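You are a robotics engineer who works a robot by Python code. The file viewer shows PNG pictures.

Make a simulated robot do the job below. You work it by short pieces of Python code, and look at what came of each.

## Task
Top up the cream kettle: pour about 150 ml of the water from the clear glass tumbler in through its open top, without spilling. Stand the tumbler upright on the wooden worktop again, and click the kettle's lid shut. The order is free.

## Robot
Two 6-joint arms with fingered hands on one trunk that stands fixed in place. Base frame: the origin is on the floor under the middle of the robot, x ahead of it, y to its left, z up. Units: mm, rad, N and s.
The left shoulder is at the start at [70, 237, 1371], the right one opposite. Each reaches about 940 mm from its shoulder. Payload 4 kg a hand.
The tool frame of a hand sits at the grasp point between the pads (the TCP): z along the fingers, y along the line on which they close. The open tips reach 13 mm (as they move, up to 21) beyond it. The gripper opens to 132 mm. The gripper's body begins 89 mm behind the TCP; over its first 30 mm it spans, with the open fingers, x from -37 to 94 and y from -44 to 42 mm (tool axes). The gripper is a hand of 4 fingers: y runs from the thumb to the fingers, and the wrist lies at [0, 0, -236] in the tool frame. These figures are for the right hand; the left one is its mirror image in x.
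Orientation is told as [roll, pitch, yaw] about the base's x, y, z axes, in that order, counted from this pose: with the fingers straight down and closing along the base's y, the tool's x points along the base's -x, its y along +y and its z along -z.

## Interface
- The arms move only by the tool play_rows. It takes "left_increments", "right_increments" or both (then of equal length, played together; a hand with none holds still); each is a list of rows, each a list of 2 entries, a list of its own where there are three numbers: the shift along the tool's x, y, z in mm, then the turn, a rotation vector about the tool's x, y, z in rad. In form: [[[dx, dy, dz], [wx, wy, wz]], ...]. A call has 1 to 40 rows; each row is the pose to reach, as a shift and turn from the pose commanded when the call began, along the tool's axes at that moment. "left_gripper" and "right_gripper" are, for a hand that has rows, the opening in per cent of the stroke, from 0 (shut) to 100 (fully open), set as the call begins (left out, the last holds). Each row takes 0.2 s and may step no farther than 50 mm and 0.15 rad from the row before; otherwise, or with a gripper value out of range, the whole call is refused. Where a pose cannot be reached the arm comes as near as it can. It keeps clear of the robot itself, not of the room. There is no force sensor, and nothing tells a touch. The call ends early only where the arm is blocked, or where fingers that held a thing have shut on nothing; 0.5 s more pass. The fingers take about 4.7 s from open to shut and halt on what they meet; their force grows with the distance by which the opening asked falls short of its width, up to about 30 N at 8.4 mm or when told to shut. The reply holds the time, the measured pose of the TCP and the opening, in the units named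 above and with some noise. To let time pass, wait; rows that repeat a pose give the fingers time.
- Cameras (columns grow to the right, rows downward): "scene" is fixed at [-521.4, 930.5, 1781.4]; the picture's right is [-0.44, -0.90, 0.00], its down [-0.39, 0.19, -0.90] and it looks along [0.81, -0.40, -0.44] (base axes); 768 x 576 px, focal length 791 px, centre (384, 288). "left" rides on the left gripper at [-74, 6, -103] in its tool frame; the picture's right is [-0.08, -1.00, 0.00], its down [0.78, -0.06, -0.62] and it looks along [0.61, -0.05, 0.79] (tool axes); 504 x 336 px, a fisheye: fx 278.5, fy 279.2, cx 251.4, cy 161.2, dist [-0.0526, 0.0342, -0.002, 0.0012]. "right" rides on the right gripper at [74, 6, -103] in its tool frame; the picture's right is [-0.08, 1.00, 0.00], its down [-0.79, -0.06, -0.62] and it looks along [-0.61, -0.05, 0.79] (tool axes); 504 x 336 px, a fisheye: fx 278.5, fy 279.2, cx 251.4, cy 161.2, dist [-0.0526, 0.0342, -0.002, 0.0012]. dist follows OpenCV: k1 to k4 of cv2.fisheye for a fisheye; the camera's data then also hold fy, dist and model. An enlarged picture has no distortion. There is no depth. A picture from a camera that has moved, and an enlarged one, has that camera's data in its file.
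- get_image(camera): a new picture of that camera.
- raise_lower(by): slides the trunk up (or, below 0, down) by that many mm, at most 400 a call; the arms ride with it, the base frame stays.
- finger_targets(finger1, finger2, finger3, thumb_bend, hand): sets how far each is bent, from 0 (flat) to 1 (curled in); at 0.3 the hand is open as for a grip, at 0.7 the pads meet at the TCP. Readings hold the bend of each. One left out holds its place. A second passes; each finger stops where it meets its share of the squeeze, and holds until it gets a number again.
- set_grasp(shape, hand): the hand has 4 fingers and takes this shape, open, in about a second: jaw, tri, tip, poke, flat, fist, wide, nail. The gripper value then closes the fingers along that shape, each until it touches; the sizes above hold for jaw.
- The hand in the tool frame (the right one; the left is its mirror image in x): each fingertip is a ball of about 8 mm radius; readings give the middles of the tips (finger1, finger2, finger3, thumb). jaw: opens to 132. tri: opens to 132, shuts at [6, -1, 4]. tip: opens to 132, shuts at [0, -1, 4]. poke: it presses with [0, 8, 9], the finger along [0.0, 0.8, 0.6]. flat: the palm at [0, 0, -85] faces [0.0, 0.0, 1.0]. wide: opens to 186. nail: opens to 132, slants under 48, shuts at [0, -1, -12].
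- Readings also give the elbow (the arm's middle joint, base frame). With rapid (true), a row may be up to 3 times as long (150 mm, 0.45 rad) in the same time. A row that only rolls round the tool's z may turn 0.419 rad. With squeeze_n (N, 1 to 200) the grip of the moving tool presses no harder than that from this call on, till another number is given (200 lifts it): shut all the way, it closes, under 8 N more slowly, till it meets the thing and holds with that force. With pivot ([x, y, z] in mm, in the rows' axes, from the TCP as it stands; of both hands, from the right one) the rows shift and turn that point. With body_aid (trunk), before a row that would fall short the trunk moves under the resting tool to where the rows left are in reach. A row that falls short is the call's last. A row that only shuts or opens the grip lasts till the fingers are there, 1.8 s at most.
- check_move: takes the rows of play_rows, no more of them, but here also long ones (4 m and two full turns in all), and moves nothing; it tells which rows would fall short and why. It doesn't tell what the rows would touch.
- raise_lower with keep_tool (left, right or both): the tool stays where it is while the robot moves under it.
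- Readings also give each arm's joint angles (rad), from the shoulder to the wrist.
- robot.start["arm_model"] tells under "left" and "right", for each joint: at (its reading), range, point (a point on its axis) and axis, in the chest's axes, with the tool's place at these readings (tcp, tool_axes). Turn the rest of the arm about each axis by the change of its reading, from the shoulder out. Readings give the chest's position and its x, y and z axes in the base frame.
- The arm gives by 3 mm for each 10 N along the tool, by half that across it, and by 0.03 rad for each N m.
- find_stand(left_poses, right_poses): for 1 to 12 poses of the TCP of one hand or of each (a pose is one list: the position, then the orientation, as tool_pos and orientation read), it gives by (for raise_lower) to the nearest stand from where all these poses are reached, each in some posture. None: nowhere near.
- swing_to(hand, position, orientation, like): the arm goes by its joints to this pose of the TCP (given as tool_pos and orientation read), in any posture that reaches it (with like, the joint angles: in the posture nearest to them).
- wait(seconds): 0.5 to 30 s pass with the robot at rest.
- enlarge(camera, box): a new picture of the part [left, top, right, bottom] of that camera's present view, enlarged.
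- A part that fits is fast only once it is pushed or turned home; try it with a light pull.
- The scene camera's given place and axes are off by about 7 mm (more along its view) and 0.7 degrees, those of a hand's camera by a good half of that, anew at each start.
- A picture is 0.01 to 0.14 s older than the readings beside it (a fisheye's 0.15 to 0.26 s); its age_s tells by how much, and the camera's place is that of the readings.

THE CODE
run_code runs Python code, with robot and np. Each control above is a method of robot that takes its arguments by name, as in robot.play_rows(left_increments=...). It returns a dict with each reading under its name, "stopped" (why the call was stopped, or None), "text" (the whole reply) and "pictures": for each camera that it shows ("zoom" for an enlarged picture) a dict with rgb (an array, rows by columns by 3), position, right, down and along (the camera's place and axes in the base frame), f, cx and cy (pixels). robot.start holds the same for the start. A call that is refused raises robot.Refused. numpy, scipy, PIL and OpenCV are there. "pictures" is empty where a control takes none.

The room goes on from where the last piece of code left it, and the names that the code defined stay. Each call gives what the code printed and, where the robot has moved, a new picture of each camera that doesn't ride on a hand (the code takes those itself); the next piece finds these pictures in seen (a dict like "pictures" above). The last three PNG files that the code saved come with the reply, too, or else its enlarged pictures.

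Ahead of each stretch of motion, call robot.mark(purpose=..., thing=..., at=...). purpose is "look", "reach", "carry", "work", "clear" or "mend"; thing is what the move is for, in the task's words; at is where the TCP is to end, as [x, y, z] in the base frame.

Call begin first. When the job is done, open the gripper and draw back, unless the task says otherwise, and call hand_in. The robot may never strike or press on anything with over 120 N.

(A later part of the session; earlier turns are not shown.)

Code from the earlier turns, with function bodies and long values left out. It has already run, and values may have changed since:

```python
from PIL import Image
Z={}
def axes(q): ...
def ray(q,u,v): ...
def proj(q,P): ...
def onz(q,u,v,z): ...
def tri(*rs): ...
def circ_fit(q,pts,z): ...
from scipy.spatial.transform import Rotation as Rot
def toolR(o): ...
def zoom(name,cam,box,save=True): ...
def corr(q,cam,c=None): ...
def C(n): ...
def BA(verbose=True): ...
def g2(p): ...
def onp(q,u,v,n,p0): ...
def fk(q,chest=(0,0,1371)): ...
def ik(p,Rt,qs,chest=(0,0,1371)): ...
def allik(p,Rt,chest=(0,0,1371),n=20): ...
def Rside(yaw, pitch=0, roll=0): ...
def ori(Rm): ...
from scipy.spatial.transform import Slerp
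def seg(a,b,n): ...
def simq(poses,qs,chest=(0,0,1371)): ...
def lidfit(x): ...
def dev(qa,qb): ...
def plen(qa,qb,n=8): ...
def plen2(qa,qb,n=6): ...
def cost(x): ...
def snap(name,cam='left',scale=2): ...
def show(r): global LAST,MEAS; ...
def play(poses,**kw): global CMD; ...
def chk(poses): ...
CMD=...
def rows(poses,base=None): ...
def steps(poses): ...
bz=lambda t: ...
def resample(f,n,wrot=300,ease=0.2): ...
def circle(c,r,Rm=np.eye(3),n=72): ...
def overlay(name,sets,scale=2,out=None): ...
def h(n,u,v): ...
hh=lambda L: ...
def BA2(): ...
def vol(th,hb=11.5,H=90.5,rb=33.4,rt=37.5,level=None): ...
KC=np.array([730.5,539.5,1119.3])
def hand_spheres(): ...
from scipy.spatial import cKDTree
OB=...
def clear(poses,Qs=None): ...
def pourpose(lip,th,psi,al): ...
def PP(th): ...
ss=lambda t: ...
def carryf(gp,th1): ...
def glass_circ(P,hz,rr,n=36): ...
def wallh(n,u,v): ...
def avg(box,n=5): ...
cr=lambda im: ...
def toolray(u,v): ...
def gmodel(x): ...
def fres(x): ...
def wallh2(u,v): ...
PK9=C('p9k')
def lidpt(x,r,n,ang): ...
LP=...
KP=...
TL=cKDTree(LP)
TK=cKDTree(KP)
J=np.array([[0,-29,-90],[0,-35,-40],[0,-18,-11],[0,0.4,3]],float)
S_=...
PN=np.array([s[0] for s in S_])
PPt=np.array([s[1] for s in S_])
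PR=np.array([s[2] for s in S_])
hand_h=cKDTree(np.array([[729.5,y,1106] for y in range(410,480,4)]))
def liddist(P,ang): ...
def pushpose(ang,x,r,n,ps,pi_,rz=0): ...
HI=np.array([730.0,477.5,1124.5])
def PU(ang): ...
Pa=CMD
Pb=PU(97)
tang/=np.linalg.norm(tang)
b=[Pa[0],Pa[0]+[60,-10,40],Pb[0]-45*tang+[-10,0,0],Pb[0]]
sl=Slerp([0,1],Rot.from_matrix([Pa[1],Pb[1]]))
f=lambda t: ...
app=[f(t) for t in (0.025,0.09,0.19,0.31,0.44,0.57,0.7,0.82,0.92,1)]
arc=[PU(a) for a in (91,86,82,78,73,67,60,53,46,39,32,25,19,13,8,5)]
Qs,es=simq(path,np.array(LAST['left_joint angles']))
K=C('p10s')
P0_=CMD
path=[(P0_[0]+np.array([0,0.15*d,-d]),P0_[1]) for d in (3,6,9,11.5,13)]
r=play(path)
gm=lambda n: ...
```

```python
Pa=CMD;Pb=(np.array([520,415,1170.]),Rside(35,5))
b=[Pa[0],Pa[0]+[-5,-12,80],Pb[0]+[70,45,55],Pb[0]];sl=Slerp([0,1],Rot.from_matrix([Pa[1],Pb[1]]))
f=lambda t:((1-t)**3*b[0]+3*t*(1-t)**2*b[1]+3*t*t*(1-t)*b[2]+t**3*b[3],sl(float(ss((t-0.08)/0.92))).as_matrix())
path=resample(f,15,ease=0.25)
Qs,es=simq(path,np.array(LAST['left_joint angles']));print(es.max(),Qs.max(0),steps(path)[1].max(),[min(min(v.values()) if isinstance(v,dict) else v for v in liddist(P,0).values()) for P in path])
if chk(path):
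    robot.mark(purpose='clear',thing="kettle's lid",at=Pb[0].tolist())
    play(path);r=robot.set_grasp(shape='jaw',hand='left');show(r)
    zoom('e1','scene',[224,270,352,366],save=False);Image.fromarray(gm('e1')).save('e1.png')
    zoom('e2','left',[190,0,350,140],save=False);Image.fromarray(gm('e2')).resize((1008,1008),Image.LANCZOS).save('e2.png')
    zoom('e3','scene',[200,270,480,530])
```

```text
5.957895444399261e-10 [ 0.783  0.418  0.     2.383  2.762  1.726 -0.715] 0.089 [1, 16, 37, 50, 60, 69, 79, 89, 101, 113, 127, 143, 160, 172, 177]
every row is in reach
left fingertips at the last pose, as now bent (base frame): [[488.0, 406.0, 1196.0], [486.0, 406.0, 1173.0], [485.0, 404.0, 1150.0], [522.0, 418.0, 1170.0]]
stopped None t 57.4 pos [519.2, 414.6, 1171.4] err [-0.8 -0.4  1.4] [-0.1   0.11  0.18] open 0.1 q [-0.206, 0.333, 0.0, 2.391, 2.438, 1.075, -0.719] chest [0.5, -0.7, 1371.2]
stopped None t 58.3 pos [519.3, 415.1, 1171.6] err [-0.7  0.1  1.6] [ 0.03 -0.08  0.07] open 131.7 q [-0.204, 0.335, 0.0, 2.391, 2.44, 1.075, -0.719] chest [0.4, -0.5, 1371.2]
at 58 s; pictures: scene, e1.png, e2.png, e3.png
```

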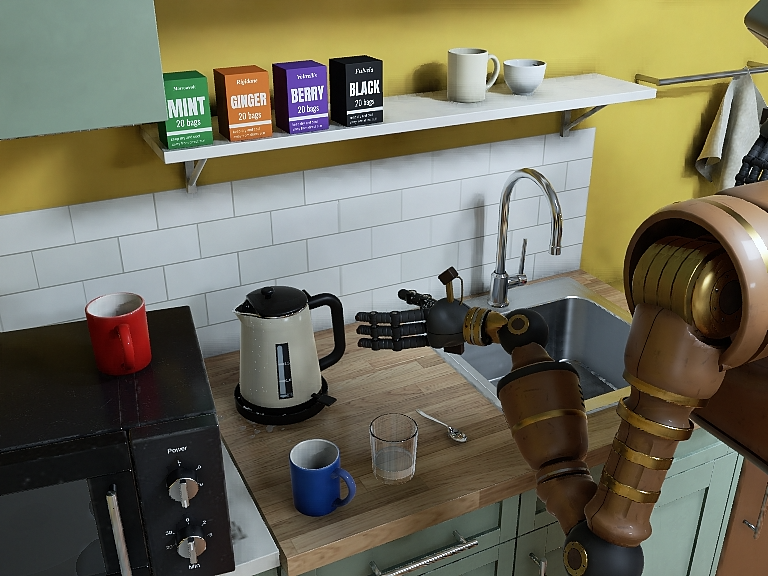

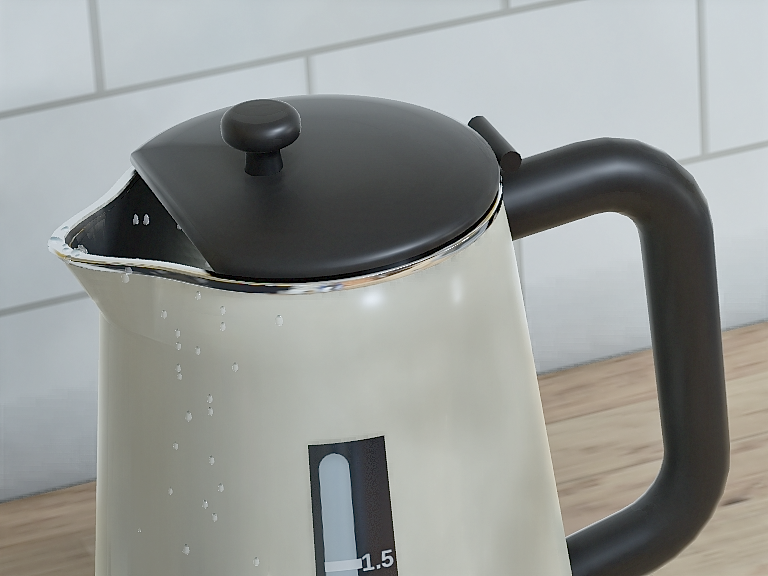

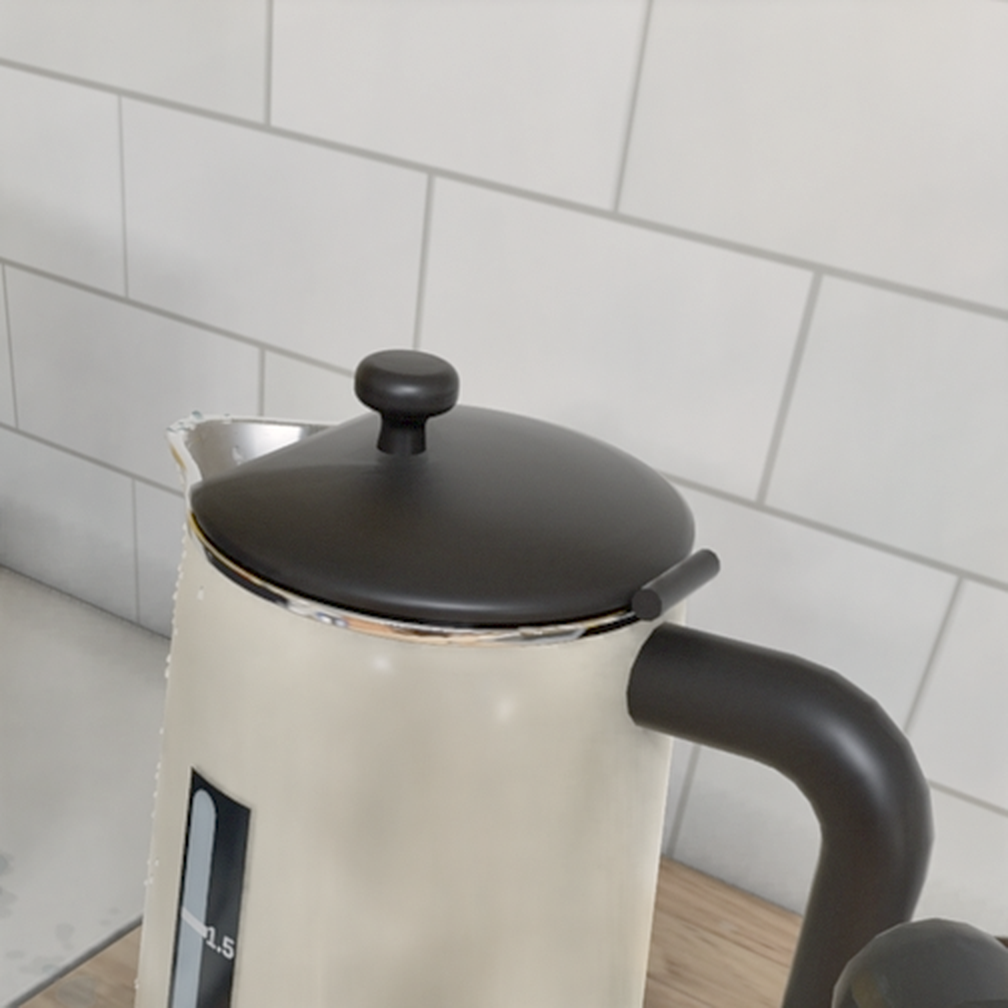

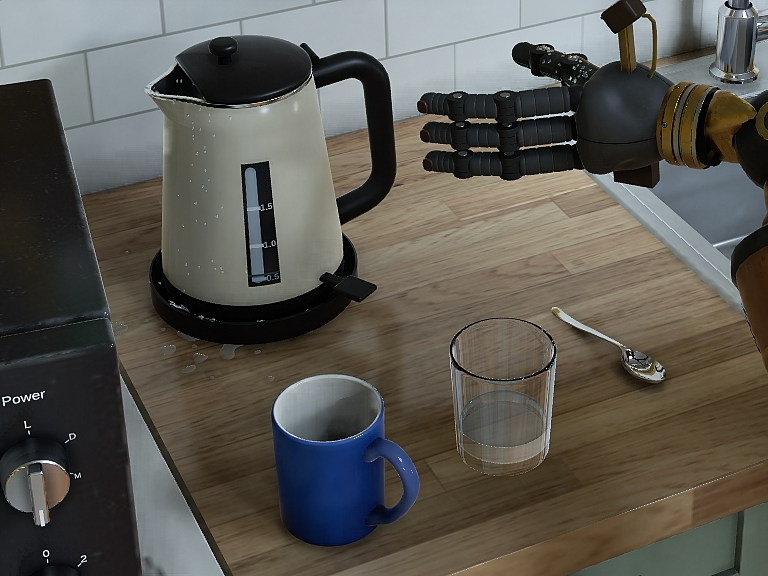

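Request:
hand_in()

```text
Handed in.
```

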